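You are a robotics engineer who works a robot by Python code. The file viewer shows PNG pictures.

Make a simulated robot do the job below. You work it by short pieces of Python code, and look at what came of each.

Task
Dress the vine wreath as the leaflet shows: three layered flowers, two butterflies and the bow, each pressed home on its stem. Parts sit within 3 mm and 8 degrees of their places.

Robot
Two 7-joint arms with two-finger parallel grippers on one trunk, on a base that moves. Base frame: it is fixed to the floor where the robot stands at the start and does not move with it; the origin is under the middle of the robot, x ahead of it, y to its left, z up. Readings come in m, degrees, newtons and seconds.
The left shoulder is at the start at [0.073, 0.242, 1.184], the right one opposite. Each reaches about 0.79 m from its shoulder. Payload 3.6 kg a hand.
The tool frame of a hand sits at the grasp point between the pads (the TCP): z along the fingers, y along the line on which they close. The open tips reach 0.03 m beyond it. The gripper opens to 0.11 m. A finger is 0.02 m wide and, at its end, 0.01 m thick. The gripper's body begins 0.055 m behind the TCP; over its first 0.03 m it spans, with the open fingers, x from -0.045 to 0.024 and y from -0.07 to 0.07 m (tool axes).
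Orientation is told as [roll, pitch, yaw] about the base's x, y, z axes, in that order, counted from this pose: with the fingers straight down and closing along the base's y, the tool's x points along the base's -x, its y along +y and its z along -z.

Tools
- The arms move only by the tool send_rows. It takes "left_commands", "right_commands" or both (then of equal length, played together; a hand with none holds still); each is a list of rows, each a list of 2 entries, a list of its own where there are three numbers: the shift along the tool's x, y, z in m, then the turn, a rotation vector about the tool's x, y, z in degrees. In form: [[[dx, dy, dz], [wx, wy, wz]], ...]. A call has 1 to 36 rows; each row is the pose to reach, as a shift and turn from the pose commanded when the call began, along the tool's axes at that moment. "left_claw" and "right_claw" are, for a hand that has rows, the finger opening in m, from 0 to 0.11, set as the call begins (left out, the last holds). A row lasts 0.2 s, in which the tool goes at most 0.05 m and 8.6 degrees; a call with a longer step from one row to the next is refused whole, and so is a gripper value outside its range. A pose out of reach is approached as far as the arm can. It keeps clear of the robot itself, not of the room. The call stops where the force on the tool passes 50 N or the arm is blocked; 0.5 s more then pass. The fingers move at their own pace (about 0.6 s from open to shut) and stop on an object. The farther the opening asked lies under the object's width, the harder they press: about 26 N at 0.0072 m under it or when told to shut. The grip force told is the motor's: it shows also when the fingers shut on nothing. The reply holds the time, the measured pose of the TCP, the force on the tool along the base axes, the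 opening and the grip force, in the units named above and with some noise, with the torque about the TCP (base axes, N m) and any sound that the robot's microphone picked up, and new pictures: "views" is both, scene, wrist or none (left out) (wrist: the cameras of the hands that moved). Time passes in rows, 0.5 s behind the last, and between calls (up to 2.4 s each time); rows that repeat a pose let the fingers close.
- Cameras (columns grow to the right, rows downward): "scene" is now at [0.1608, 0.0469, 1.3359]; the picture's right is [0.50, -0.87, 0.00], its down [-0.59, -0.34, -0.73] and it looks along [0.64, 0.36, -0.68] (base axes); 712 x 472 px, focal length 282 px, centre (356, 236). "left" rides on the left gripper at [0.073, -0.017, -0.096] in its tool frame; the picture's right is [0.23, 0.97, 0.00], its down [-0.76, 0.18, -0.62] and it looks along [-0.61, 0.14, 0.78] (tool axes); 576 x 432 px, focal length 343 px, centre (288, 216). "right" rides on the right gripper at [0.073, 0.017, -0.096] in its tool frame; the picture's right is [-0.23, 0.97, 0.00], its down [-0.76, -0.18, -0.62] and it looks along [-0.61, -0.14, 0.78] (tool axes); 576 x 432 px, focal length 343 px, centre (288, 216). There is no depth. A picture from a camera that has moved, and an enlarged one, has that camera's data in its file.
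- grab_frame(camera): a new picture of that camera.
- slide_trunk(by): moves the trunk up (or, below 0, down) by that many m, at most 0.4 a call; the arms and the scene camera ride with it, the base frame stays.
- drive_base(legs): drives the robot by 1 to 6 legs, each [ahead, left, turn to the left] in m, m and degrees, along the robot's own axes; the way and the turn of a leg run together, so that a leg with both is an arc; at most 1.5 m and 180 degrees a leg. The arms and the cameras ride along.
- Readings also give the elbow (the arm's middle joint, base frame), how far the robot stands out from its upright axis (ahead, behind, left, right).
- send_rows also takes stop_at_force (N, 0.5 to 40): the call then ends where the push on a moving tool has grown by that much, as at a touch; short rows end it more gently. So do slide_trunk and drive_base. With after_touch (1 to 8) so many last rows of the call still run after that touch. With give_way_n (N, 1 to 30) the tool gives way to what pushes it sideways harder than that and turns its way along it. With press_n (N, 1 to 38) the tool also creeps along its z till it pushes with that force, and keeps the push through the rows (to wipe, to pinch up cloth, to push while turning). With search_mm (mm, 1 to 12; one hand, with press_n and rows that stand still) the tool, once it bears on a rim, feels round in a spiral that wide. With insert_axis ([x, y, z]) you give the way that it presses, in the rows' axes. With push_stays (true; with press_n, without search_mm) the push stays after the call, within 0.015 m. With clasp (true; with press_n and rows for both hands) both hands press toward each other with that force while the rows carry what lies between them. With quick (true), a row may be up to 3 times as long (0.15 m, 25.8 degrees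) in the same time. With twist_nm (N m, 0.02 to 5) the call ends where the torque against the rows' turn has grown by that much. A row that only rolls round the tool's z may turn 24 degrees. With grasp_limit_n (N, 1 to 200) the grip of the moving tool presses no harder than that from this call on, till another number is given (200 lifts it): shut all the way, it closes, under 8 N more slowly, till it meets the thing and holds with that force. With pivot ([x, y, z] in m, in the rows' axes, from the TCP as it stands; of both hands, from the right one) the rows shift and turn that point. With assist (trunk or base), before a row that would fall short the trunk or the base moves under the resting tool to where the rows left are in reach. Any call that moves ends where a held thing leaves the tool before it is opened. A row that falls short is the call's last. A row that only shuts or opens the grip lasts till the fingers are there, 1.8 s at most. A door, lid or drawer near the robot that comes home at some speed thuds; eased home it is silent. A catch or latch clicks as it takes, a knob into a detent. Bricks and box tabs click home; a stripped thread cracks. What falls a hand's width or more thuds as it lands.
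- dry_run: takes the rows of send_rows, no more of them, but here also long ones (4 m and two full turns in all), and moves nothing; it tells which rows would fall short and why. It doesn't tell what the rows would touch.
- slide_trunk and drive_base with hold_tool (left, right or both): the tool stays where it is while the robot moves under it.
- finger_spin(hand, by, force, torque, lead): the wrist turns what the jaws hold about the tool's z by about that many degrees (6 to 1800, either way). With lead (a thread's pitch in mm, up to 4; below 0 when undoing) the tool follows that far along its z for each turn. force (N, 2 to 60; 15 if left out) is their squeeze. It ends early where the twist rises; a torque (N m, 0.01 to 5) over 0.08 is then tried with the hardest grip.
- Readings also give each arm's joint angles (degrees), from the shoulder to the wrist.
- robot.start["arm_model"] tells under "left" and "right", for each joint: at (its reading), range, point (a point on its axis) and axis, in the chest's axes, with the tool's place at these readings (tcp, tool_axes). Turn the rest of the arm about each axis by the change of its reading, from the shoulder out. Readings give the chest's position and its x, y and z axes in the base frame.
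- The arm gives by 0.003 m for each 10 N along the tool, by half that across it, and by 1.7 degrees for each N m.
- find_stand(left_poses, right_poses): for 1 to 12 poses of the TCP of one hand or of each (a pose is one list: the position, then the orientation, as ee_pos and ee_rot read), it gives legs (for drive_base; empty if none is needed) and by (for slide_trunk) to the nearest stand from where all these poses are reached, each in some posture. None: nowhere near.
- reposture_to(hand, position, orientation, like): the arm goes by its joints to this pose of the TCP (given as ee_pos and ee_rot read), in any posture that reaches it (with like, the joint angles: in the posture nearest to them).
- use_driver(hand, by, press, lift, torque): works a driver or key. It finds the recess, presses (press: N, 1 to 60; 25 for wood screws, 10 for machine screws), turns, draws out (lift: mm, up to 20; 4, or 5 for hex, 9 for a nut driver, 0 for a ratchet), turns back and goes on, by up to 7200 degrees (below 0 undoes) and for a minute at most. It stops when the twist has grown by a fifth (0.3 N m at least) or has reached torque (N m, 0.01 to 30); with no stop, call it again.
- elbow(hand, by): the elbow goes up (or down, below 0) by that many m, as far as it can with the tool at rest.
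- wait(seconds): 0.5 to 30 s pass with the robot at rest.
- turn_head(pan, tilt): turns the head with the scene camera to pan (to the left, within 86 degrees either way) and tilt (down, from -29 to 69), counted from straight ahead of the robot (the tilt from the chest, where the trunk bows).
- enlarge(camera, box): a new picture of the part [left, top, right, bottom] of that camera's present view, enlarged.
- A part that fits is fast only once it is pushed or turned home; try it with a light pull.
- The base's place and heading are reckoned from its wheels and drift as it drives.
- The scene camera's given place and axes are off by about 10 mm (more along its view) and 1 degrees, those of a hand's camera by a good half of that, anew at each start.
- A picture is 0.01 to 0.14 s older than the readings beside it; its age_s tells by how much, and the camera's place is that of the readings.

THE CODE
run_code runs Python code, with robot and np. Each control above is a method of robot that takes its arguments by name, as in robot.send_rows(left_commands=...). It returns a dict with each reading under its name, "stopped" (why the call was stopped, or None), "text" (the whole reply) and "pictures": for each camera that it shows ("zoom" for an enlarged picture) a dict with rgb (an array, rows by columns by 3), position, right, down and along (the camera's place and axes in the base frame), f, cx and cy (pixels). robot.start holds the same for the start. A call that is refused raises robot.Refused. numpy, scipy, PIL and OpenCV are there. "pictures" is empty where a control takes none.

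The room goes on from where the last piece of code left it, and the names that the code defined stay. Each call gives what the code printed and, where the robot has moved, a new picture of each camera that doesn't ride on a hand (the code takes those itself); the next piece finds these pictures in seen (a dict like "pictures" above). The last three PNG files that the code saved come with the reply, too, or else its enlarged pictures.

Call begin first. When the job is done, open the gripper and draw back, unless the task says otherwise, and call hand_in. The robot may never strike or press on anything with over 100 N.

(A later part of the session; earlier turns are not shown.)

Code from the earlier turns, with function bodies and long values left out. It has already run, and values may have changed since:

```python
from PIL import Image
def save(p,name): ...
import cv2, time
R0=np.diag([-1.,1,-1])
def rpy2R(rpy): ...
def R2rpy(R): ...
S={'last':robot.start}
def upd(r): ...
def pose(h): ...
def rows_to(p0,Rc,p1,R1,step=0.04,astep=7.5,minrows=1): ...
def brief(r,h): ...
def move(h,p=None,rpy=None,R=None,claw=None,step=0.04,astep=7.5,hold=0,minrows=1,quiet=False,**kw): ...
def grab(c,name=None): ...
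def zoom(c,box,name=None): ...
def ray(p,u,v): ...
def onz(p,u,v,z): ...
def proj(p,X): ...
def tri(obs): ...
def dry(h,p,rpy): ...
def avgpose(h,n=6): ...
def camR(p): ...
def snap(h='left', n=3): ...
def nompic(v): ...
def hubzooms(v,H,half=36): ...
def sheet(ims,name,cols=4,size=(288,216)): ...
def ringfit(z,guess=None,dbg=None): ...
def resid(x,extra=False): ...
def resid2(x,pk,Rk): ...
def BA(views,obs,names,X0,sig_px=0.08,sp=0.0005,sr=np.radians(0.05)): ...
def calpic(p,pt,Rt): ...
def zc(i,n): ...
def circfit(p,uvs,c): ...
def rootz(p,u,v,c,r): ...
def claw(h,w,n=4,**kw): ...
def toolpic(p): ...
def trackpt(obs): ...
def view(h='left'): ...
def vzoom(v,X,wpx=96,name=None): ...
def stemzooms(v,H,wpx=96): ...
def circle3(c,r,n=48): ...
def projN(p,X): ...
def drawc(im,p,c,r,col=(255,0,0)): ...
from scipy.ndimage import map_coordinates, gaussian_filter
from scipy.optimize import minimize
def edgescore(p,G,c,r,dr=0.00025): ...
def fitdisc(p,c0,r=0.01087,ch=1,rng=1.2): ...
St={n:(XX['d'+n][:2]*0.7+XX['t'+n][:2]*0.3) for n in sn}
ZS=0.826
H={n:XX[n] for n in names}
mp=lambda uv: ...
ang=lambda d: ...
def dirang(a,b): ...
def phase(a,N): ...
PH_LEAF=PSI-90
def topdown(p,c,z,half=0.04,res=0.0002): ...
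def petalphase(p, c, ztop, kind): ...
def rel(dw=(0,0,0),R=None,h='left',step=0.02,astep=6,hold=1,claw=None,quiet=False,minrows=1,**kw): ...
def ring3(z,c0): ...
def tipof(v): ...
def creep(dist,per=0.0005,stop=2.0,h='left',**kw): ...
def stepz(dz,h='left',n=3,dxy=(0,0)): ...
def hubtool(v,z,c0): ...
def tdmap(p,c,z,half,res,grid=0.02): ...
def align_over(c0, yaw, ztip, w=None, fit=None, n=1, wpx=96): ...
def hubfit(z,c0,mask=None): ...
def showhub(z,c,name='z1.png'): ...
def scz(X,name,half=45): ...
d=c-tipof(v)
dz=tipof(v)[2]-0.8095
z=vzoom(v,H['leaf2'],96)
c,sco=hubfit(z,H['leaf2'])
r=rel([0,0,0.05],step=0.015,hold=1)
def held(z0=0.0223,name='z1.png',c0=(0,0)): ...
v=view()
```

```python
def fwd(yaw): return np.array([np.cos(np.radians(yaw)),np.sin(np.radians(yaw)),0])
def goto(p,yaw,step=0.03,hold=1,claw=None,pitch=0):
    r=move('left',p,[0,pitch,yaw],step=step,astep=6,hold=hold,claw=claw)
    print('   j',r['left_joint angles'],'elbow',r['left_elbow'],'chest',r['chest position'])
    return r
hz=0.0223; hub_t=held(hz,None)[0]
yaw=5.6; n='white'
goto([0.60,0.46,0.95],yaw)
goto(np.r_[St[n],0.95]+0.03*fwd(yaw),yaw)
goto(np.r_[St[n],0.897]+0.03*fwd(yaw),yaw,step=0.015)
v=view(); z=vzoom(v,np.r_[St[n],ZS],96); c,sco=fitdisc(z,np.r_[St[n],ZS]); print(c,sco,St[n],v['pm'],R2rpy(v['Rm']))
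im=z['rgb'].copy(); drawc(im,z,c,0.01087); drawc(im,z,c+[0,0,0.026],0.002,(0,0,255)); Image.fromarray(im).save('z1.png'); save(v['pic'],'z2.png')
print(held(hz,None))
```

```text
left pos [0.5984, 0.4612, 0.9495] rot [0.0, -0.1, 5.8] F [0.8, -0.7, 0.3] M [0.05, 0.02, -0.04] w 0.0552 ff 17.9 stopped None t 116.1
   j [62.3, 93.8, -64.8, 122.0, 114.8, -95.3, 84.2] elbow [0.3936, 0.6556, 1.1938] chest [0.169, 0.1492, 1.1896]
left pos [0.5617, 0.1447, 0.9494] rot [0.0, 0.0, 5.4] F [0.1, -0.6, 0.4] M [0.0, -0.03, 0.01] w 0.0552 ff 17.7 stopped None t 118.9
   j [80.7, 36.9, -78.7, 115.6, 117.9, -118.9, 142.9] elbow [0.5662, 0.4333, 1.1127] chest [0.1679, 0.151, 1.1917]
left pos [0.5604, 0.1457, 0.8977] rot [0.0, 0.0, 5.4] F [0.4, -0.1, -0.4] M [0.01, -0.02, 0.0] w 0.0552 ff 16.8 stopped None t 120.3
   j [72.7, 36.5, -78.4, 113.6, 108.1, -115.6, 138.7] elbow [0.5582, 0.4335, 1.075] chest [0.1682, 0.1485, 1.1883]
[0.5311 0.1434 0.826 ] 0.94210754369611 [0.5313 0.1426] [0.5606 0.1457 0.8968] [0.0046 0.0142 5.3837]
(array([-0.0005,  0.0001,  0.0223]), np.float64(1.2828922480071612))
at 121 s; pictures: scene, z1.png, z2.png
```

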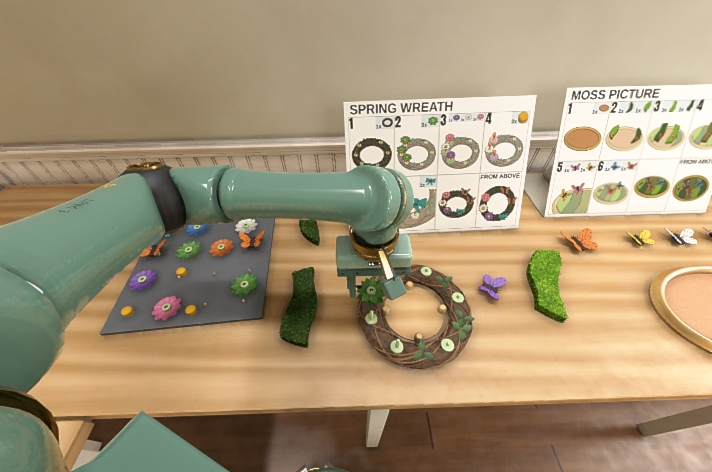

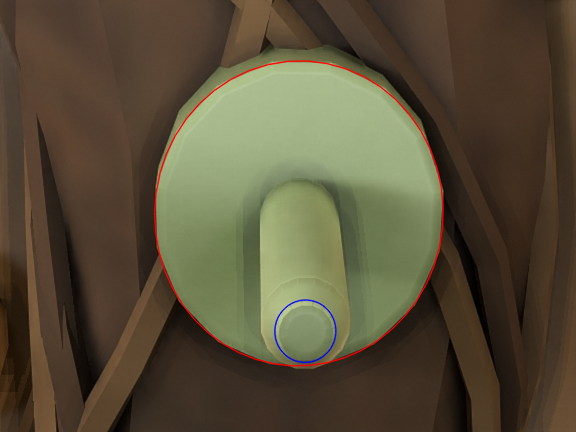

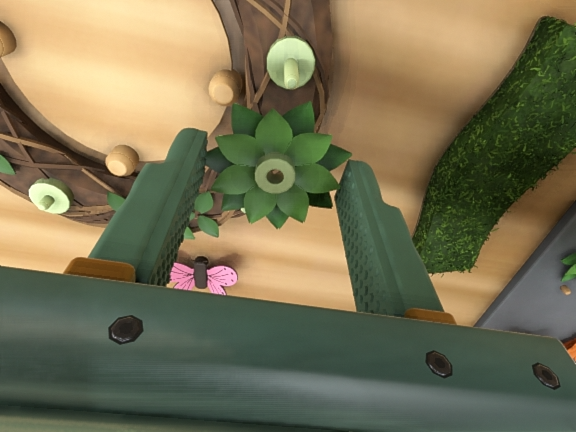

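```python
def over_stem(v,c,hub_t,zbottom,hbottom):
    # hbottom: tool z of the part's underside
    hb=v['pm']+v['Rm']@np.r_[hub_t[:2],hbottom]
    d=np.r_[c[:2],zbottom]-hb; print('move',d*1e3)
    return rel(d,step=0.008,hold=2)
r=over_stem(v,c,hub_t,0.855,hz+0.010)
v=view(); print('hub bottom',v['pm']+v['Rm']@np.r_[hub_t[:2],hz+0.01],R2rpy(v['Rm']))
r=creep(0.010,per=0.0005,stop=3)
v=view(); print('hub bottom',v['pm']+v['Rm']@np.r_[hub_t[:2],hz+0.01],S['last']['left_contact_force'])
print(held(hz,'z1.png')); scz(np.r_[St[n],0.85],'z2.png')
```

```text
move [-30.0001  -2.4858  -9.4584]
left pos [0.5298, 0.1436, 0.8872] rot [0.0, 0.0, 5.4] F [0.3, -0.2, -0.1] M [-0.02, -0.03, 0.02] w 0.0552 ff 17.6 stopped None t 122.1
hub bottom [0.5306 0.1438 0.8552] [-0.0036  0.0194  5.3988]
left pos [0.5295, 0.1432, 0.8779] rot [0.0, 0.1, 5.4] F [-0.3, 0.9, 0.4] M [0.0, 0.01, 0.0] w 0.0552 ff 17.5 stopped None t 126.8
hub bottom [0.5311 0.1432 0.8458] [-0.4, 0.4, 0.4]
(array([-0.0005,  0.0001,  0.0223]), np.float64(1.307692367171604))
at 127 s; pictures: scene, z1.png, z2.png
```

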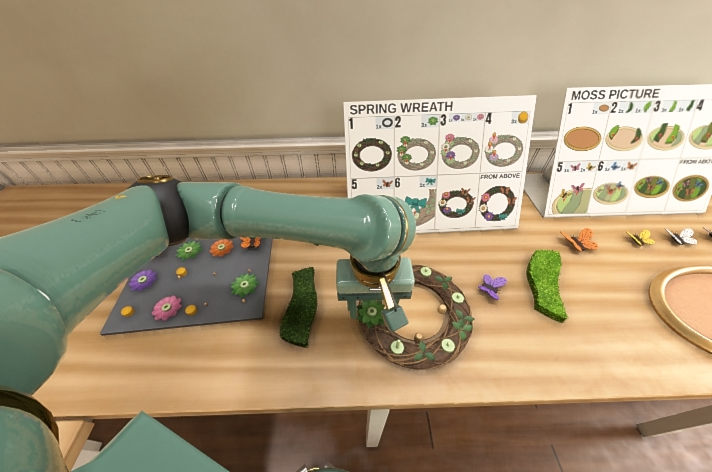

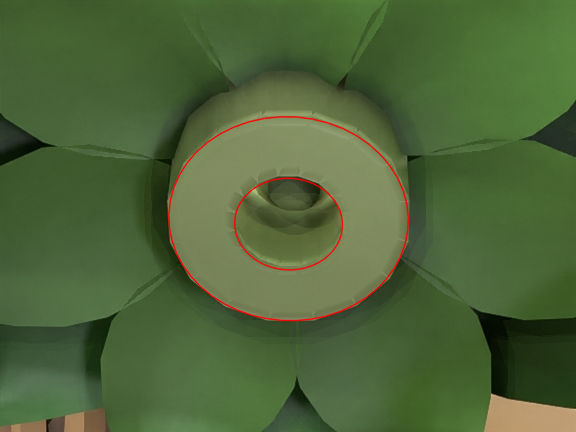

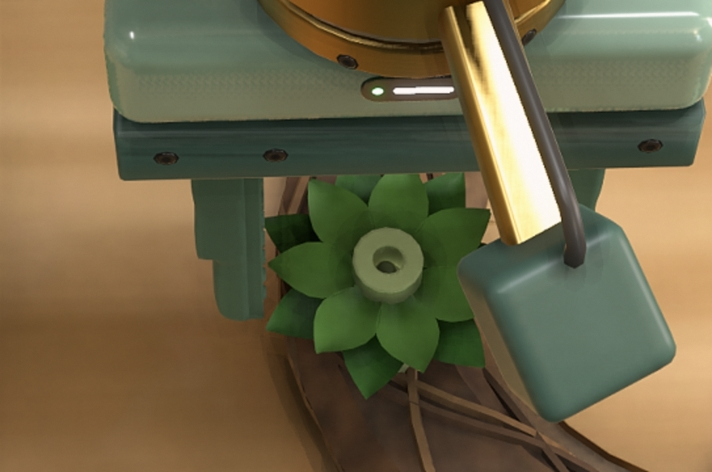

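```python
def extra(r):
    known=('clock','left_','right_','trunk travel','robot x','stands out','chest','head pan','left joints','right joints')
    L=[l for l in r['text'].split('\n') if not l.startswith(known)]
    if L: print('   >>',L)
def hb(v): return v['pm']+v['Rm']@np.r_[hub_t[:2],hz+0.01]
r=creep(0.022,per=0.00075,stop=4); extra(r)
v=view(); print('hub bottom',hb(v),S['last']['left_contact_force']); extra(S['last'])
print(held(hz,'z1.png')); scz(np.r_[St[n],0.84],'z2.png')
```

```text
left pos [0.5302, 0.1441, 0.8563] rot [0.0, 0.0, 5.4] F [0.3, -0.3, -0.4] M [0.0, -0.02, 0.0] w 0.0552 ff 18.1 stopped None t 133.8
hub bottom [0.5311 0.1438 0.8242] [-0.2, -0.7, 0.5]
(array([-0.0006,  0.0001,  0.0223]), np.float64(1.0516150440489618))
at 134 s; pictures: scene, z1.png, z2.png
```

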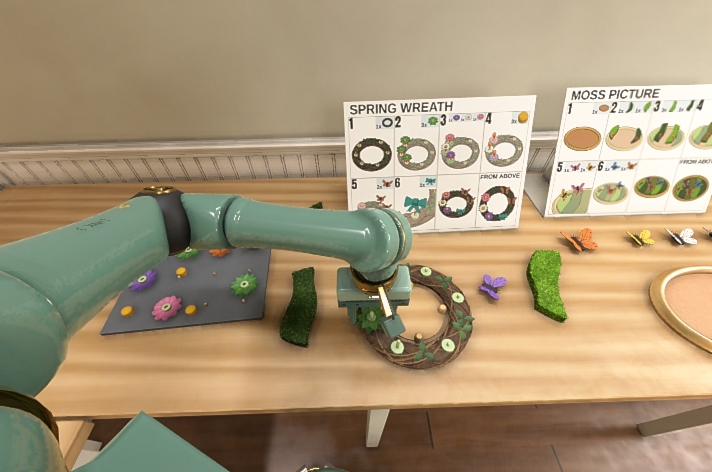

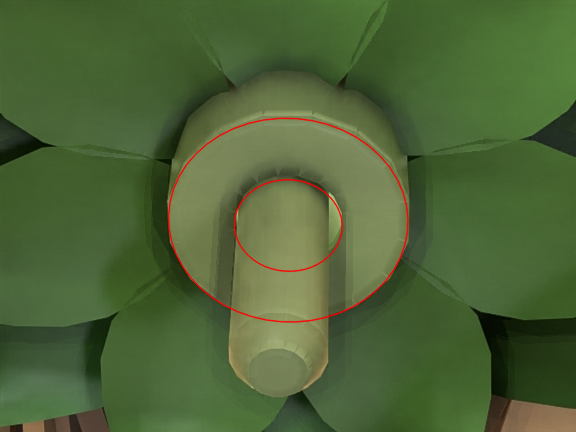

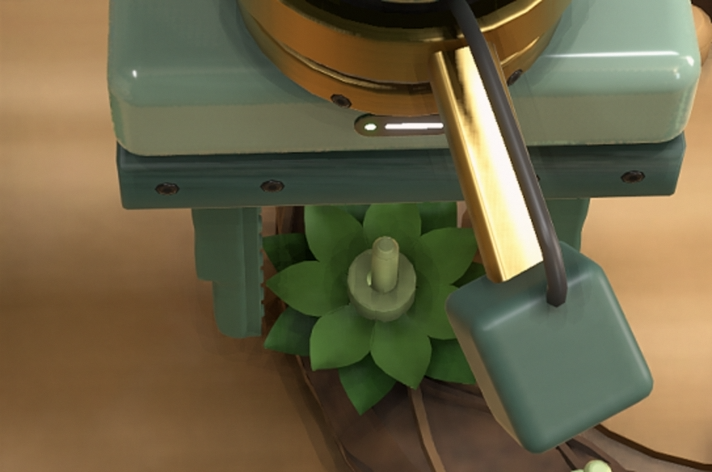

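```python
for i in range(14):
    r=stepz(0.0005); extra(r)
    v=view(); F=S['last']['left_contact_force']; extra(S['last'])
    print(i,'hubtop',(v['pm']+v['Rm']@np.r_[hub_t[:2],hz]),r['left_contact_force'],F)
    if F[2]>10: break
print(held(hz,'z1.png'))
```

```text
0 hubtop [0.5307 0.1435 0.834 ] [0.9, -0.4, 0.6] [-1.1, 0.4, 0.8]
1 hubtop [0.5308 0.1435 0.834 ] [-1.0, 0.4, 3.8] [-0.6, 0.7, 3.8]
2 hubtop [0.5308 0.1434 0.834 ] [-1.3, 1.1, 3.8] [-0.2, 1.0, 3.9]
3 hubtop [0.5309 0.1435 0.8339] [-0.2, -0.6, 3.3] [-0.4, 0.4, 3.2]
4 hubtop [0.5308 0.1434 0.8338] [1.7, 0.3, 6.8] [1.3, 2.6, 6.1]
5 hubtop [0.5312 0.1429 0.8334] [0.7, 1.3, 5.9] [0.3, 1.6, 6.8]
6 hubtop [0.5312 0.1429 0.8334] [-1.2, 1.6, 9.5] [-1.1, 1.2, 8.3]
7 hubtop [0.5312 0.1429 0.8334] [-1.3, 1.4, 7.4] [-0.7, 1.9, 9.1]
8 hubtop [0.5313 0.1428 0.8334] [-0.8, 2.0, 11.8] [-1.3, 2.6, 11.0]
(array([-0.0005,  0.0001,  0.0223]), np.float64(1.0851651861796259))
at 145 s; pictures: scene, z1.png
```

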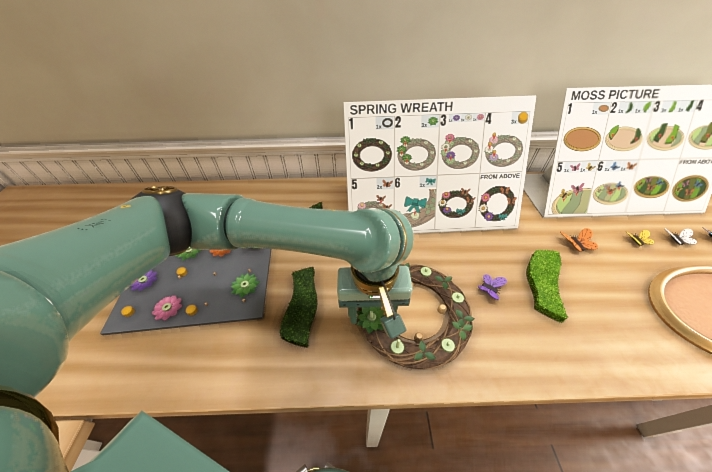

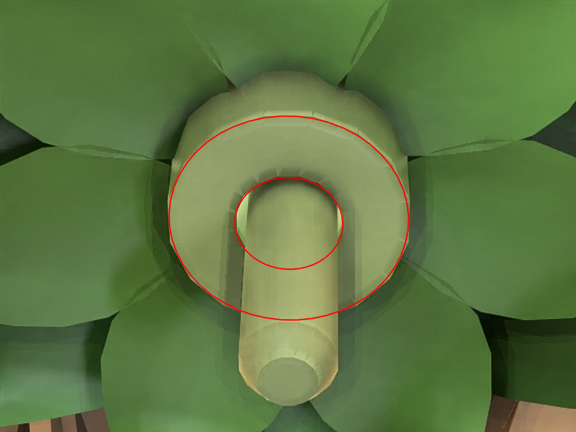

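```python
print(r.keys())
def ht(v): return v['pm']+v['Rm']@np.r_[hub_t[:2],hz]
for i in range(4):
    r=stepz(0.0005); extra(r)
    v=view(); F=S['last']['left_contact_force']; print(i,ht(v),F)
    if F[2]>15: break
for i in range(16):
    r=stepz(-0.0006); extra(r)
    v=view(); F=S['last']['left_contact_force']; print('up',i,ht(v),F)
    if F[2]<-2.5 or ht(v)[2]>0.836: break
print(held(hz,'z1.png'))
```

```text
dict_keys(['stopped', 'text', 'clock', 'left_ee_pos', 'left_ee_rot', 'left_contact_force', 'left_mean force', 'left_moment', 'left_grip_width', 'left_finger_force', 'left_joint angles', 'left_elbow', 'right_ee_pos', 'right_ee_rot', 'right_contact_force', 'right_mean force', 'right_moment', 'right_grip_width', 'right_finger_force', 'right_joint angles', 'right_elbow', "left joints allow a turn about the tool's z of", 'trunk travel left (down, up)', 'robot x, y, heading', 'stands out', 'chest position', 'chest axes', 'head pan, tilt', 'pictures'])
0 [0.5313 0.1428 0.8334] [-0.4, 1.8, 11.6]
1 [0.5305 0.1428 0.8333] [-0.9, 0.1, 13.9]
2 [0.5305 0.1428 0.8333] [0.1, -1.1, 12.6]
3 [0.5306 0.1428 0.8332] [-0.9, 3.8, 16.1]
up 0 [0.5306 0.1428 0.8332] [-1.0, 3.4, 16.9]
up 1 [0.5306 0.1428 0.8332] [-0.1, 0.6, 13.1]
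up 2 [0.5305 0.1428 0.8332] [0.9, -0.5, 10.5]
up 3 [0.5305 0.1428 0.8332] [1.1, 0.4, 11.0]
up 4 [0.5305 0.1428 0.8332] [-0.1, 0.0, 8.4]
up 5 [0.5306 0.1428 0.8332] [-0.4, -1.5, 9.0]
up 6 [0.5306 0.1428 0.8332] [-1.9, -0.2, 5.8]
up 7 [0.5304 0.1426 0.8332] [0.5, 1.0, 4.3]
up 8 [0.5304 0.1426 0.8332] [1.9, 0.8, 3.5]
up 9 [0.5298 0.1445 0.8336] [1.2, -0.6, 1.4]
up 10 [0.5298 0.1445 0.8336] [0.3, -1.8, 1.6]
up 11 [0.5312 0.1442 0.8342] [0.3, -0.2, -0.3]
up 12 [0.5312 0.1442 0.8342] [-0.2, 1.4, -0.3]
up 13 [0.5301 0.1435 0.8361] [-0.3, 0.7, -0.4]
(array([-0.0006,  0.0001,  0.0223]), np.float64(1.0770219267803227))
at 167 s; pictures: scene, z1.png
```

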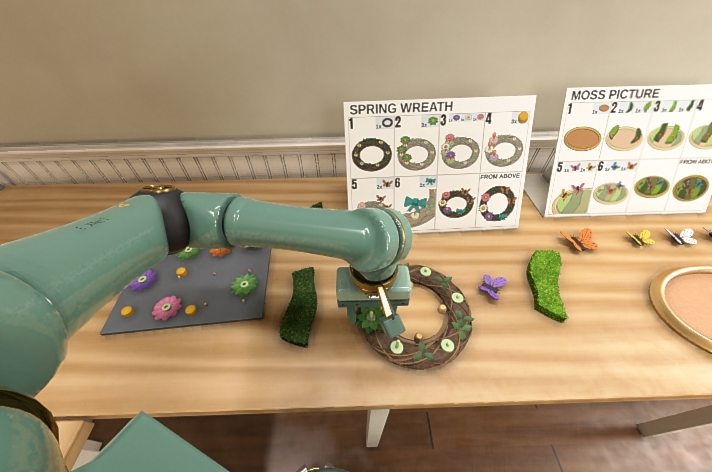

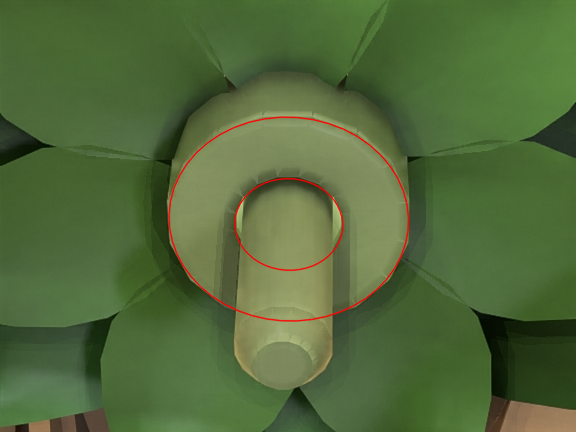

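```python
r=claw('left',0.0,n=3,grasp_limit_n=200); brief(r,'left')
def stemtip(name=None):
    p=toolpic(grab('left')); u,w=proj(p,[0,0,0.0223]); z=zoom('left',[int(u-48),int(w-30),int(u-48)+96,int(w-30)+72]); 
    if name: save(z,name)
    return z
ims=[]
for i in range(14):
    r=stepz(0.001); extra(r)
    v=view(); F=S['last']['left_contact_force']; print(i,ht(v),r['left_mean force'],F,S['last']['left_finger_force'])
    if i%3==2 or F[2]>27: 
        im=stemtip()['rgb'].copy(); cv2.putText(im,f"{F[2]:.0f}N",(2,30),0,1,(255,255,255),2); ims.append(im)
    if F[2]>27: break
sheet(ims,'z1.png',cols=3,size=(576,432)); print(r['text'])
```

```text
left pos [0.5303, 0.1432, 0.8583] rot [0.0, 0.0, 5.5] F [0.2, 0.0, 0.1] M [0.01, 0.0, 0.01] w 0.055 ff 25.7 stopped None t 167.9
0 [0.5303 0.1433 0.8356] [0.29, -0.02, -0.24] [-0.2, -0.1, 0.6] 25.6
1 [0.5311 0.1437 0.8333] [-0.26, 0.33, 0.09] [-0.6, -0.8, -0.2] 25.4
2 [0.5309 0.1438 0.8333] [-0.01, 0.05, 3.72] [0.0, 0.2, 3.8] 25.6
3 [0.5309 0.1438 0.8333] [0.67, 1.93, 5.96] [1.1, 1.5, 6.0] 25.5
4 [0.5306 0.1439 0.8332] [1.65, -0.3, 8.54] [0.2, 0.4, 8.2] 26.0
5 [0.5306 0.1439 0.8332] [1.04, -0.4, 11.11] [0.4, -0.3, 10.6] 25.7
6 [0.5306 0.1439 0.8332] [0.73, 0.19, 13.65] [0.8, 1.5, 13.6] 25.7
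7 [0.5306 0.1438 0.8332] [0.51, 0.47, 16.22] [1.4, 0.7, 15.8] 25.9
8 [0.5306 0.1439 0.8332] [-1.16, 0.72, 18.32] [-1.8, 0.6, 18.2] 25.6
9 [0.5306 0.1439 0.8332] [0.39, 1.48, 20.69] [0.3, 0.7, 20.6] 25.5
10 [0.5308 0.1432 0.833 ] [0.56, 1.76, 22.15] [-0.7, 2.1, 22.6] 25.6
11 [0.5309 0.1432 0.8327] [-1.25, 2.31, 25.0] [-1.7, 3.2, 24.7] 25.7
12 [0.531  0.1437 0.8311] [-1.23, 1.83, 25.25] [-1.1, 2.3, 25.0] 25.7
13 [0.5301 0.143  0.8313] [-0.19, 2.39, 25.32] [0.7, 2.0, 25.2] 26.0
clock: 184.2
left_ee_pos: [0.5288, 0.1438, 0.8538]
left_ee_rot: [-0.1, -0.2, 5.3]
left_contact_force: [0.2, 2.7, 25.8]
left_mean force: [-0.19, 2.39, 25.32]
left_moment: [0.07, 0.0, -0.01]
left_grip_width: 0.0553
left_finger_force: 26.0
left_joint angles: [66.0, 35.2, -80.5, 115.2, 98.7, -112.3, 139.9]
left_elbow: [0.5437, 0.4341, 1.0484]
right_ee_pos: [0.3192, -0.2798, 1.101]
right_ee_rot: [-0.5, 0.3, -19.7]
right_contact_force: [-0.5, 0.6, 0.1]
right_mean force: [-0.23, 0.13, -0.33]
right_moment: [0.01, -0.01, 0.0]
right_grip_width: 0.1103
right_finger_force: 0.1
right_joint angles: [155.7, 77.5, -130.2, 129.0, -111.6, 118.9, -172.8]
right_elbow: [0.0525, -0.3864, 1.2504]
left joints allow a turn about the tool's z of: [310.0, -30.0]
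trunk travel left (down, up): [-0.303, 0.46]
robot x, y, heading: [0.1206, 0.1675, -20.8]
stands out: [0.449, 0.324, 0.462, 0.613]
chest position: [0.1662, 0.15, 1.1889]
chest axes: [[0.926, -0.3491, -0.144], [0.3528, 0.9357, 0.0003], [0.1346, -0.0511, 0.9896]]
head pan, tilt: [25.0, 48.1]
at 185 s; pictures: scene, z1.png
```

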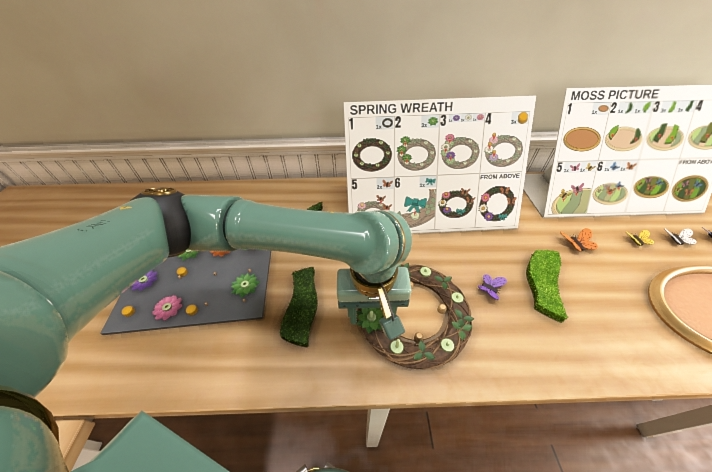

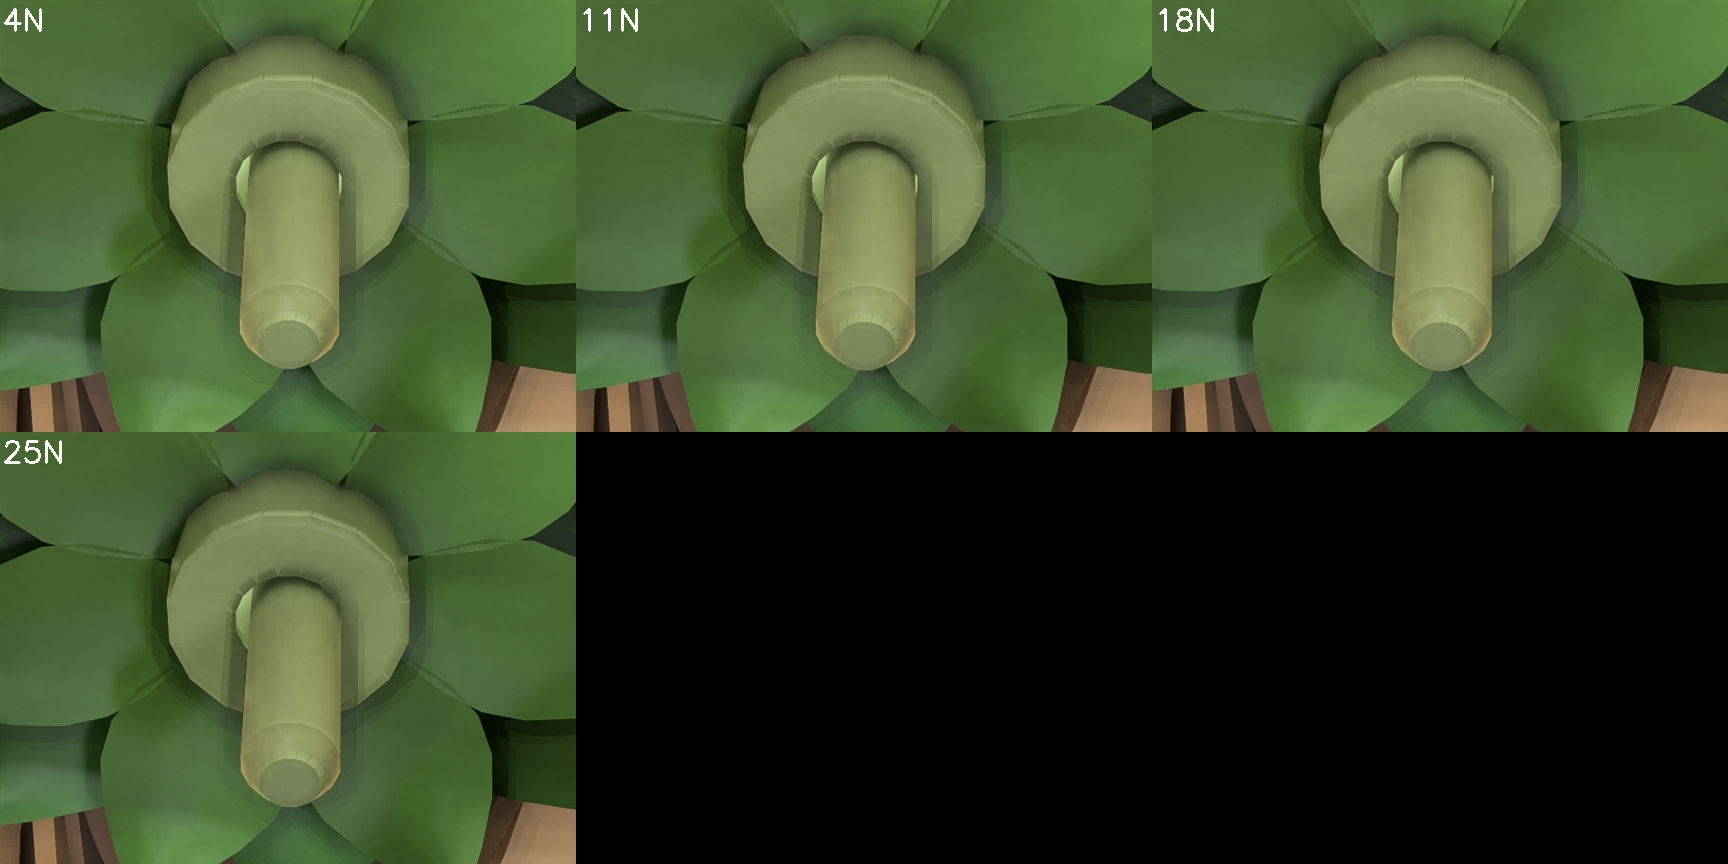

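```python
def unload(target=1.5,maxn=12):
    for i in range(maxn):
        r=upd(robot.wait(seconds=0.5)); F=r['left_contact_force'][2]
        if F<target+0.8: break
        stepz(-min(0.004,max(0.0004,(F-target)*0.00033)))
    print('unloaded',F,r['left_ee_pos'])
unload()
r=claw('left',0.068,n=4); brief(r,'left')
r=rel([0,0,0.04],step=0.01)
v=view(); c0=np.r_[St[n],0.834]; z=vzoom(v,c0,192,'z2.png'); print('phase',petalphase(z,c0,0.834,'leaf'),(PH_LEAF+25.71)%51.43-25.71)
z=vzoom(v,c0,96); c,sco=hubfit(z,c0); showhub(z,c); print(c,sco)
```

```text
unloaded 1.0 [0.5283, 0.1437, 0.8538]
left pos [0.5286, 0.1434, 0.8535] rot [0.1, 0.0, 5.4] F [0.0, -0.4, 0.7] M [0.02, -0.01, 0.03] w 0.0678 ff 0.1 stopped None t 190.0
left pos [0.5295, 0.1436, 0.8917] rot [0.0, 0.0, 5.4] F [0.0, -1.0, 0.1] M [-0.01, 0.02, -0.01] w 0.0678 ff 0.1 stopped None t 191.4
phase 15.622086929896964 18.409999999999997
[0.5294 0.1427 0.834 ] 1.1605590461755644
at 192 s; pictures: scene, z2.png, z1.png
```

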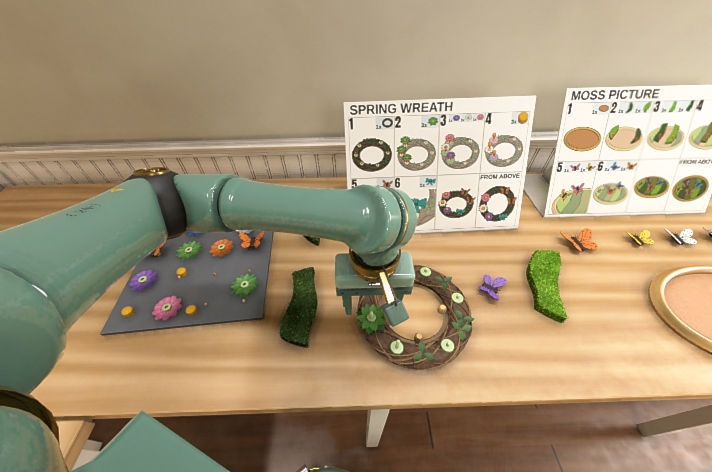

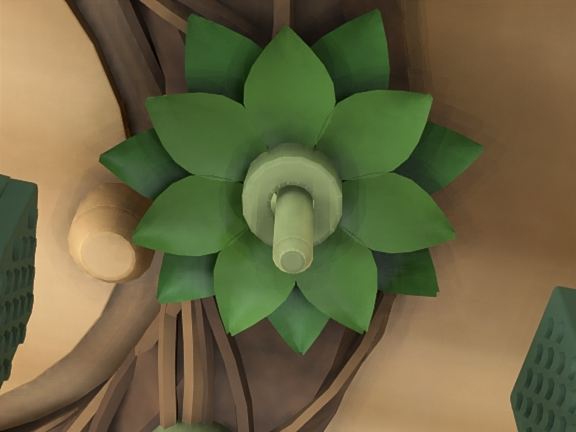

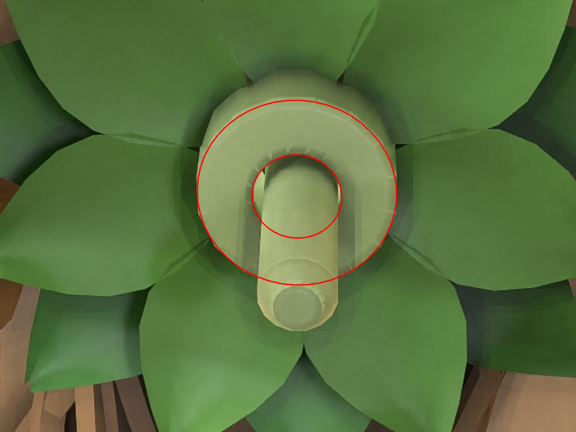

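```python
def travel(p,yaw,zc=0.95,claw=None):
    p0,_=pose('left')
    if p0[2]<zc-0.01: 
        move('left',[p0[0],p0[1],zc],step=0.02,quiet=True)
    y0=R2rpy(pose('left')[1])[2]
    if abs(((yaw-y0)))>170:
        mid=(np.r_[p0[:2],zc]+np.r_[p[:2],zc])/2; goto(mid,(yaw+y0)/2,hold=0)
    r=goto(np.r_[p[:2],max(zc,p[2])],yaw,claw=claw)
    if p[2]<zc: r=goto(p,yaw,step=0.02)
    return r
def pick_ring_pre(c0,yaw,wopen,ztip=0.8108):
    travel(np.r_[c0[:2],0.885],yaw,claw=wopen)
    c=align_over(c0,yaw,0.828)
    v=view(); z=vzoom(v,c0,96); c,sco=hubfit(z,c0); showhub(z,c); d=c-tipof(v); d[2]=0; print(c,sco,'corr',d*1e3,R2rpy(v['Rm']))
    if np.linalg.norm(d)>0.0004: rel(d,hold=1)
    v2=view(); dz=(tipof(v)[2]+tipof(v2)[2])/2-ztip
    r=creep(dz,per=dz/12,stop=3); extra(r)
    v=view(); print('tip',tipof(v),S['last']['left_contact_force']); vzoom(v,c0,288,'z2.png'); scz(c0,'z3.png')
pick_ring_pre(H['leaf1'],-122,0.068)
```

```text
left pos [0.6747, 0.5728, 0.9498] rot [-0.2, 0.1, -122.0] F [1.0, 0.0, 0.0] M [-0.04, -0.03, 0.02] w 0.0678 ff 0.0 stopped None t 198.0
   j [46.7, 92.1, -48.8, 93.5, 119.6, -95.4, -70.5] elbow [0.4026, 0.6568, 1.1916] chest [0.1686, 0.1488, 1.1895]
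left pos [0.6775, 0.5696, 0.8842] rot [0.0, -0.2, -121.8] F [0.3, -0.2, 0.9] M [0.02, 0.02, 0.01] w 0.0678 ff 0.0 stopped None t 199.5
   j [42.2, 87.4, -52.3, 89.3, 112.7, -84.9, -75.3] elbow [0.4157, 0.6469, 1.1658] chest [0.1688, 0.1489, 1.1895]
seen [0.6766 0.5712 0.8176] 1.46 move [ -0.608    1.2329 -26.0402]
left pos [0.6779, 0.5719, 0.8587] rot [0.0, -0.2, -121.8] F [-0.1, -0.4, 0.4] M [0.0, -0.01, -0.03] w 0.0678 ff 0.0 stopped None t 200.8
[0.6776 0.571  0.8176] 1.3945479109990466 corr [-0.3007 -0.3795  0.    ] [   0.0514   -0.2114 -121.7983]
left pos [0.6779, 0.5718, 0.8589] rot [0.0, -0.2, -121.8] F [0.0, 0.3, -0.7] M [0.0, -0.01, -0.01] w 0.0678 ff 0.0 stopped None t 201.8
left pos [0.6782, 0.5714, 0.8418] rot [-0.1, 0.2, -121.9] F [0.3, 1.1, -0.2] M [-0.02, -0.02, 0.04] w 0.0678 ff 0.1 stopped None t 205.1
tip [0.6773 0.5714 0.811 ] [0.4, 0.3, 0.8]
at 206 s; pictures: scene, z1.png, z2.png, z3.png
```

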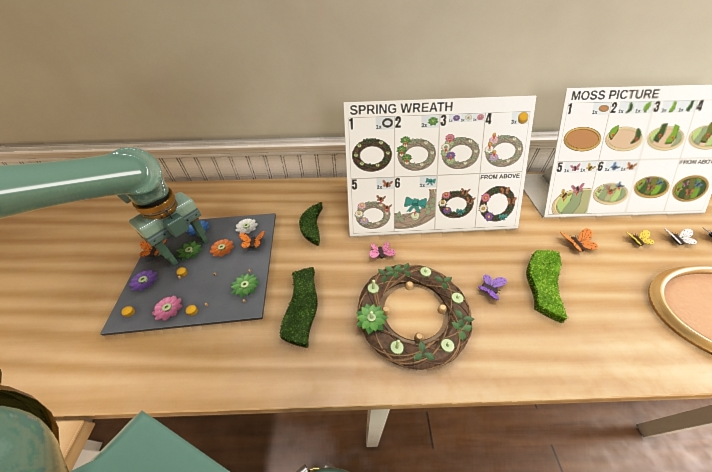

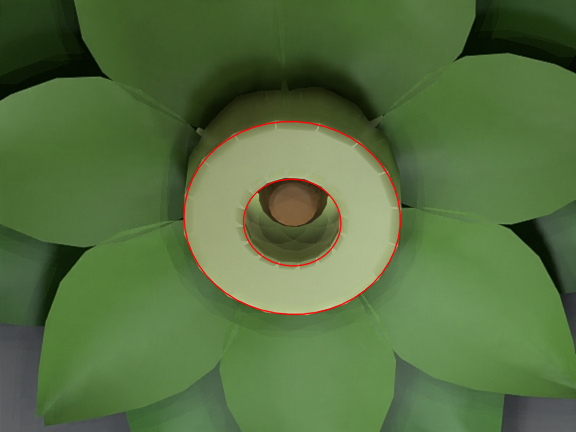

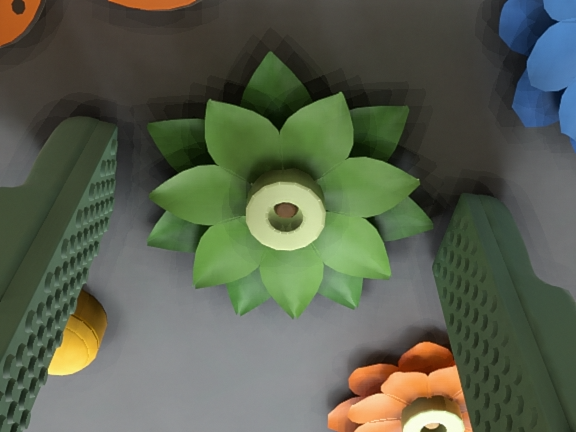

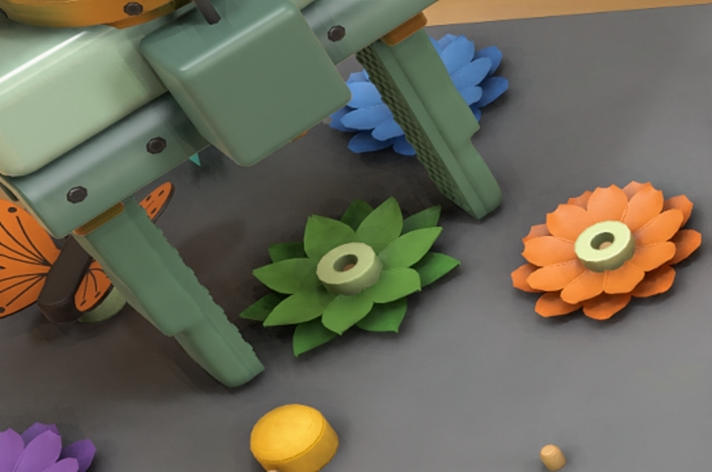

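```python
def tipphase(z,c,ztop,kind,dbg=None):
    # phase from the creases between upper petals / the upper petals' outline: use the brightness pattern of the upper ring
    N=7 if kind=='leaf' else 9
    a=np.arange(0,360,1.); tot=0
    im=gaussian_filter(z['rgb'].astype(float),(1,1,0))
    rs=[(0.0225,-0.0018),(0.024,-0.0013)] if kind=='leaf' else [(0.0215,-0.0008)]
    for rr,dz in rs:
        Q=np.c_[c[0]+rr*np.cos(np.radians(a)),c[1]+rr*np.sin(np.radians(a)),np.full(360,ztop+dz)]
        q=projN(z,Q)-0.5
        s=np.array([map_coordinates(im[...,k],[q[:,1],q[:,0]],order=1,mode='nearest') for k in range(3)]).sum(0)
        s=np.log(s+10); s=s-gaussian_filter(s,25,mode='wrap')
        tot=tot+(s*np.exp(1j*np.radians(a)*N)).sum()
    up=np.degrees(np.angle(tot))/N; per=360/N
    return (up+per/2+per/2)%per-per/2
def grip_lift(ztop,force=15,lift=0.06):
    r=claw('left',0.0,n=7,grasp_limit_n=8); 
    r=claw('left',0.0,n=3,grasp_limit_n=force); brief(r,'left')
    v=view(); zz=vzoom(v,np.r_[tipof(v)[:2],ztop],96); c,sco=hubfit(zz,np.r_[tipof(v)[:2],ztop]); t0=v['Rm'].T@(c-v['pm']); print('in tool',t0*1e3,sco)
    r=rel([0,0,0.012],step=0.002,hold=0,quiet=True); extra(r)
    r=rel([0,0,lift],step=0.015,hold=1); extra(r)
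    t,sco=held(t0[2],'z1.png',t0[:2]); print('held',t*1e3,sco)
    return t
def heldphase(t,kind):
    p=toolpic(grab('left')); u,w=proj(p,t); z=zoom('left',[int(u-96),int(w-72),int(u-96)+192,int(w-72)+144]); save(z,'z2.png')
    zz=calpic(z,np.zeros(3),R0); c=R0@t
    return tipphase(zz,c,c[2],kind),petalphase(zz,c,c[2],kind)
hub_t=grip_lift(0.8176); hz=hub_t[2]
print(heldphase(hub_t,'leaf'), (22.8+121.9+25.71)%51.43-25.71)
```

```text
left pos [0.6777, 0.5706, 0.8411] rot [0.1, 0.5, -121.8] F [0.3, 1.0, 1.4] M [-0.02, 0.05, 0.02] w 0.0554 ff 15.1 stopped None t 208.9
in tool [ 0.0573 -0.0283 23.9568] 1.3880154517635435
left pos [0.6789, 0.5711, 0.9134] rot [0.1, 0.5, -121.8] F [0.2, 0.2, -0.5] M [0.0, -0.01, 0.0] w 0.0554 ff 15.2 stopped None t 212.8
held [ 0.0833  0.0028 23.9568] 1.422592290353446
(np.float64(-9.72390783890534), np.float64(-8.837752141807137)) -9.589999999999975
at 213 s; pictures: scene, z1.png, z2.png
```

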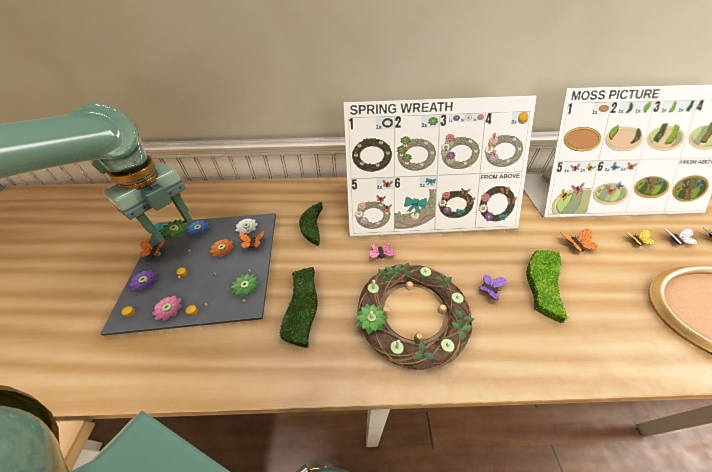

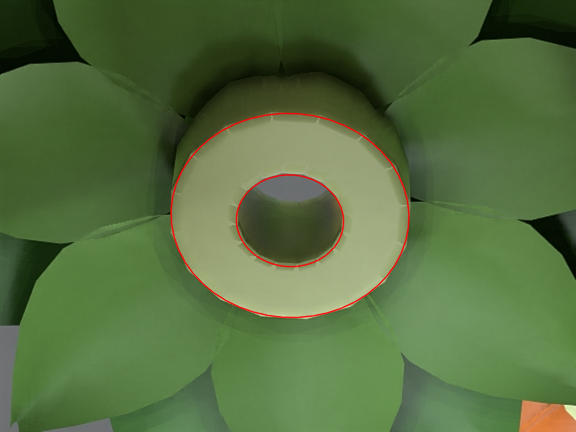

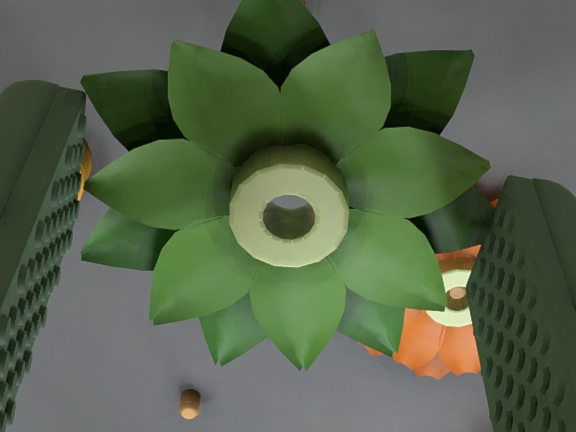

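```python
def level(yaw):
    v=view(); e=R2rpy(v['Rm'])
    if np.hypot(e[0],e[1])>0.15:
        rel(R=rpy2R([0,0,yaw]),hold=2,quiet=True); v=view()
    return v
def hover_measure(n,yaw,under,zhover,zc,fit,off=0.03,tipz=0.852):
    # under: tool z of the part's underside
    travel(np.r_[St[n],zhover+under]+off*fwd(yaw),yaw)
    v=level(yaw); c0=np.r_[St[n],zc]
    z=vzoom(v,c0+[0,0,0.006],96); c,sco=fit(z,c0); print('stem seen',c,sco,'map',St[n],'pose',v['pm'],R2rpy(v['Rm']))
    im=z['rgb'].copy(); drawc(im,z,c,0.01087 if fit is fitdisc else 0.0079); drawc(im,z,np.r_[c[:2],tipz],0.002,(0,0,255)); Image.fromarray(im).save('z1.png')
    return v,c,sco
def thread(v,c,t,under,zstart,depth,stop=3):
    over_stem(v,c,t,zstart,under)
    r=creep(depth,per=0.0005,stop=stop); extra(r)
    v=view(); print('underside',v['pm']+v['Rm']@np.r_[t[:2],under],S['last']['left_contact_force'])
    return r,v
def slide_home(t,under,zseat,press=8):
    v=view(); zb=(v['pm']+v['Rm']@np.r_[t[:2],under])[2]; d=zb-zseat+0.002
    r=creep(d,per=max(0.0006,d/30),stop=3); extra(r)
    for i in range(8):
        v=view(); F=S['last']['left_contact_force']; print('underside',v['pm']+v['Rm']@np.r_[t[:2],under],F); extra(S['last'])
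        if F[2]>press-1.5: break
        r=stepz(min(0.0015,max(0.0005,(press-F[2])*0.00035))); extra(r)
    return v
n='pink'; yaw=-23.3; under=hz+0.008
v,c,sco=hover_measure(n,yaw,under,0.865,ZS,fitdisc)
print(held(hz,None,hub_t[:2]))
if sco>0.75:
    r,v=thread(v,c,hub_t,under,0.855,0.010)
    held(hz,'z2.png',hub_t[:2])
```

```text
left pos [0.6232, 0.1291, 0.9508] rot [-0.8, 0.1, -23.5] F [0.8, 0.6, -0.2] M [0.05, -0.01, -0.01] w 0.0554 ff 14.9 stopped None t 217.5
   j [81.0, 33.6, -75.4, 101.0, 117.6, -119.3, 102.4] elbow [0.5744, 0.4188, 1.1107] chest [0.1684, 0.1494, 1.1887]
left pos [0.6263, 0.1281, 0.8992] rot [0.0, -0.1, -23.4] F [0.7, 0.4, 0.3] M [0.0, -0.03, -0.03] w 0.0554 ff 15.3 stopped None t 219.2
   j [73.4, 31.8, -74.4, 97.5, 107.9, -115.9, 97.8] elbow [0.566, 0.4096, 1.0767] chest [0.1685, 0.149, 1.1904]
stem seen [0.5972 0.1418 0.826 ] 0.9605035731858373 map [0.5983 0.1404] pose [0.6268 0.128  0.8992] [  0.0064  -0.1062 -23.427 ]
(array([0.   , 0.   , 0.024]), np.float64(1.2640512825210126))
move [-29.6416  13.7765 -12.2053]
left pos [0.5963, 0.1415, 0.8867] rot [0.0, 0.0, -23.4] F [-0.2, 0.4, 0.5] M [0.03, -0.03, 0.0] w 0.0554 ff 15.3 stopped None t 221.2
left pos [0.5973, 0.1416, 0.8768] rot [0.0, 0.0, -23.4] F [1.2, 0.4, 0.2] M [-0.03, 0.0, 0.03] w 0.0554 ff 14.9 stopped None t 225.4
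underside [0.5972 0.1411 0.8454] [0.4, -0.7, -0.7]
at 226 s; pictures: scene, z1.png, z2.png
```

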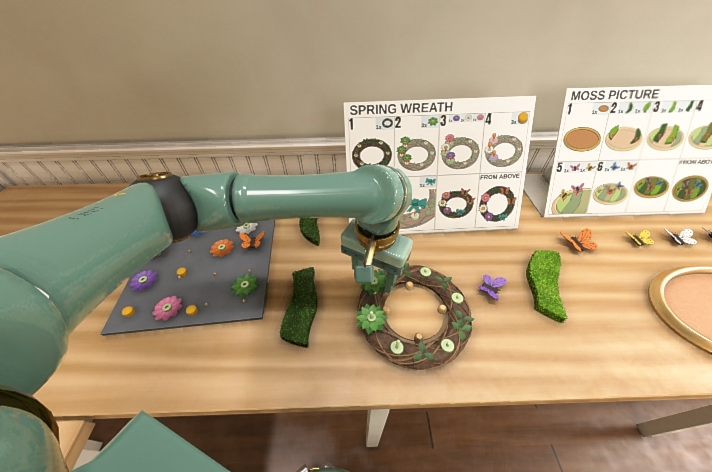

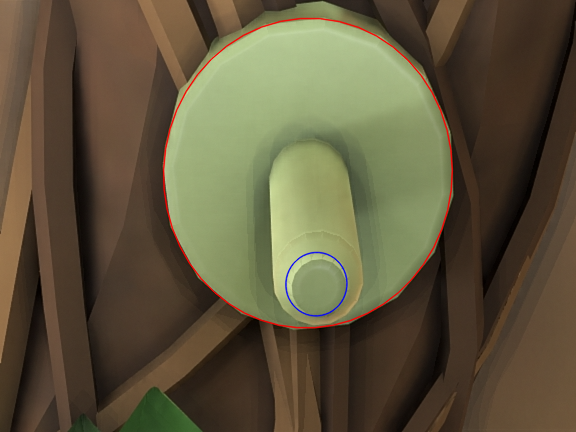

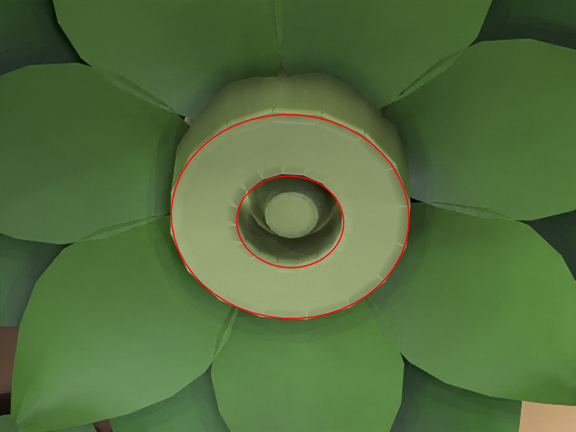

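```python
def release(w,lift=0.04):
    unload()
    r=claw('left',w,n=4); extra(r)
    r=rel([0,0,0.012],step=0.004,hold=0,quiet=True); extra(r)
    r=rel([0,0,lift-0.012],step=0.015); extra(r)
def check_ring(n,ztop,kind,name=None):
    v=view(); c0=np.r_[St[n],ztop]; z=vzoom(v,c0,96); c,sco=hubfit(z,c0); z=vzoom(v,c0,192,name)
    per=360/(7 if kind=='leaf' else 9)
    print('placed',c,sco,'phase',tipphase(z,c,ztop,kind),'want',(PH_LEAF+per/2)%per-per/2); return z
St[n]=c[:2]
v=slide_home(hub_t,under,ZS,press=10); z1=stemtip()
release(0.066); z2=check_ring(n,0.834,'leaf')
pick_ring_pre(H['leaf3'],18,0.068)
sheet([z1['rgb'],z2['rgb']],'z1.png',cols=2,size=(576,432))
```

```text
left pos [0.5986, 0.1408, 0.857] rot [0.0, 0.0, -23.4] F [-0.1, 0.3, 1.5] M [0.04, 0.01, -0.01] w 0.0554 ff 14.9 stopped stopped in row 29 (left hand): the force on the tool changed by as much as was asked; the commanded pose now lies on the row's line, as far along as the tool got t 232.7
   >> ["stopped in row 29 (left hand): the force on the tool changed by as much as was asked; the commanded pose now lies on the row's line, as far along as the tool got"]
underside [0.5975 0.1411 0.8252] [-0.5, 0.5, 1.9]
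underside [0.5971 0.1412 0.8251] [0.5, 0.5, 3.9]
underside [0.598  0.1413 0.8256] [-1.6, -0.4, 5.0]
underside [0.5978 0.1412 0.825 ] [-0.9, 0.2, 11.4]
unloaded 1.2 [0.5986, 0.1407, 0.857]
left pos [0.5981, 0.1418, 0.8981] rot [0.3, 0.2, -23.4] F [0.2, 0.3, -0.1] M [0.04, -0.04, -0.03] w 0.0659 ff 0.1 stopped None t 243.2
placed [0.5978 0.1414 0.834 ] 1.1211896993339139 phase 17.980933445660938 want 18.40714285714286
left pos [0.593, 0.4085, 0.9513] rot [0.1, -0.2, 18.1] F [0.9, 0.5, -0.3] M [-0.02, -0.01, 0.01] w 0.0681 ff 0.1 stopped None t 247.1
   j [71.9, 86.5, -72.5, 125.7, 114.7, -101.0, 109.4] elbow [0.422, 0.6429, 1.1761] chest [0.166, 0.1496, 1.1915]
left pos [0.5926, 0.4119, 0.885] rot [0.1, -0.2, 18.1] F [0.1, 0.2, -0.1] M [-0.02, 0.02, 0.0] w 0.0681 ff 0.1 stopped None t 248.4
   j [64.1, 83.6, -76.8, 121.8, 101.5, -88.7, 104.6] elbow [0.4287, 0.6366, 1.1587] chest [0.1658, 0.1499, 1.1916]
seen [0.5936 0.4102 0.8176] 1.46 move [  1.7446  -1.4146 -26.133 ]
left pos [0.5929, 0.4095, 0.8576] rot [-0.3, 0.6, 18.1] F [0.6, -0.1, -0.1] M [0.0, -0.02, 0.01] w 0.0681 ff 0.0 stopped None t 249.7
[0.5925 0.4105 0.8176] 0.035905497557042976 corr [-1.1648  2.3362  0.    ] [-0.3367  0.563  18.0956]
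left pos [0.5928, 0.412, 0.8579] rot [-0.3, 0.6, 18.1] F [0.0, -0.3, -0.1] M [0.0, 0.01, -0.01] w 0.0681 ff 0.1 stopped None t 250.9
left pos [0.5947, 0.4112, 0.8481] rot [-0.2, 0.5, 18.1] F [0.1, -0.1, 1.8] M [0.04, 0.03, 0.02] w 0.0681 ff 0.6 stopped stopped in row 9 (left hand): the force on the tool changed by as much as was asked; the commanded pose now lies on the row's line, as far along as the tool got t 253.8
   >> ["stopped in row 9 (left hand): the force on the tool changed by as much as was asked; the commanded pose now lies on the row's line, as far along as the tool got"]
tip [0.5926 0.4115 0.8177] [0.6, -0.5, 1.9]
at 254 s; pictures: scene, z2.png, z3.png, z1.png
```

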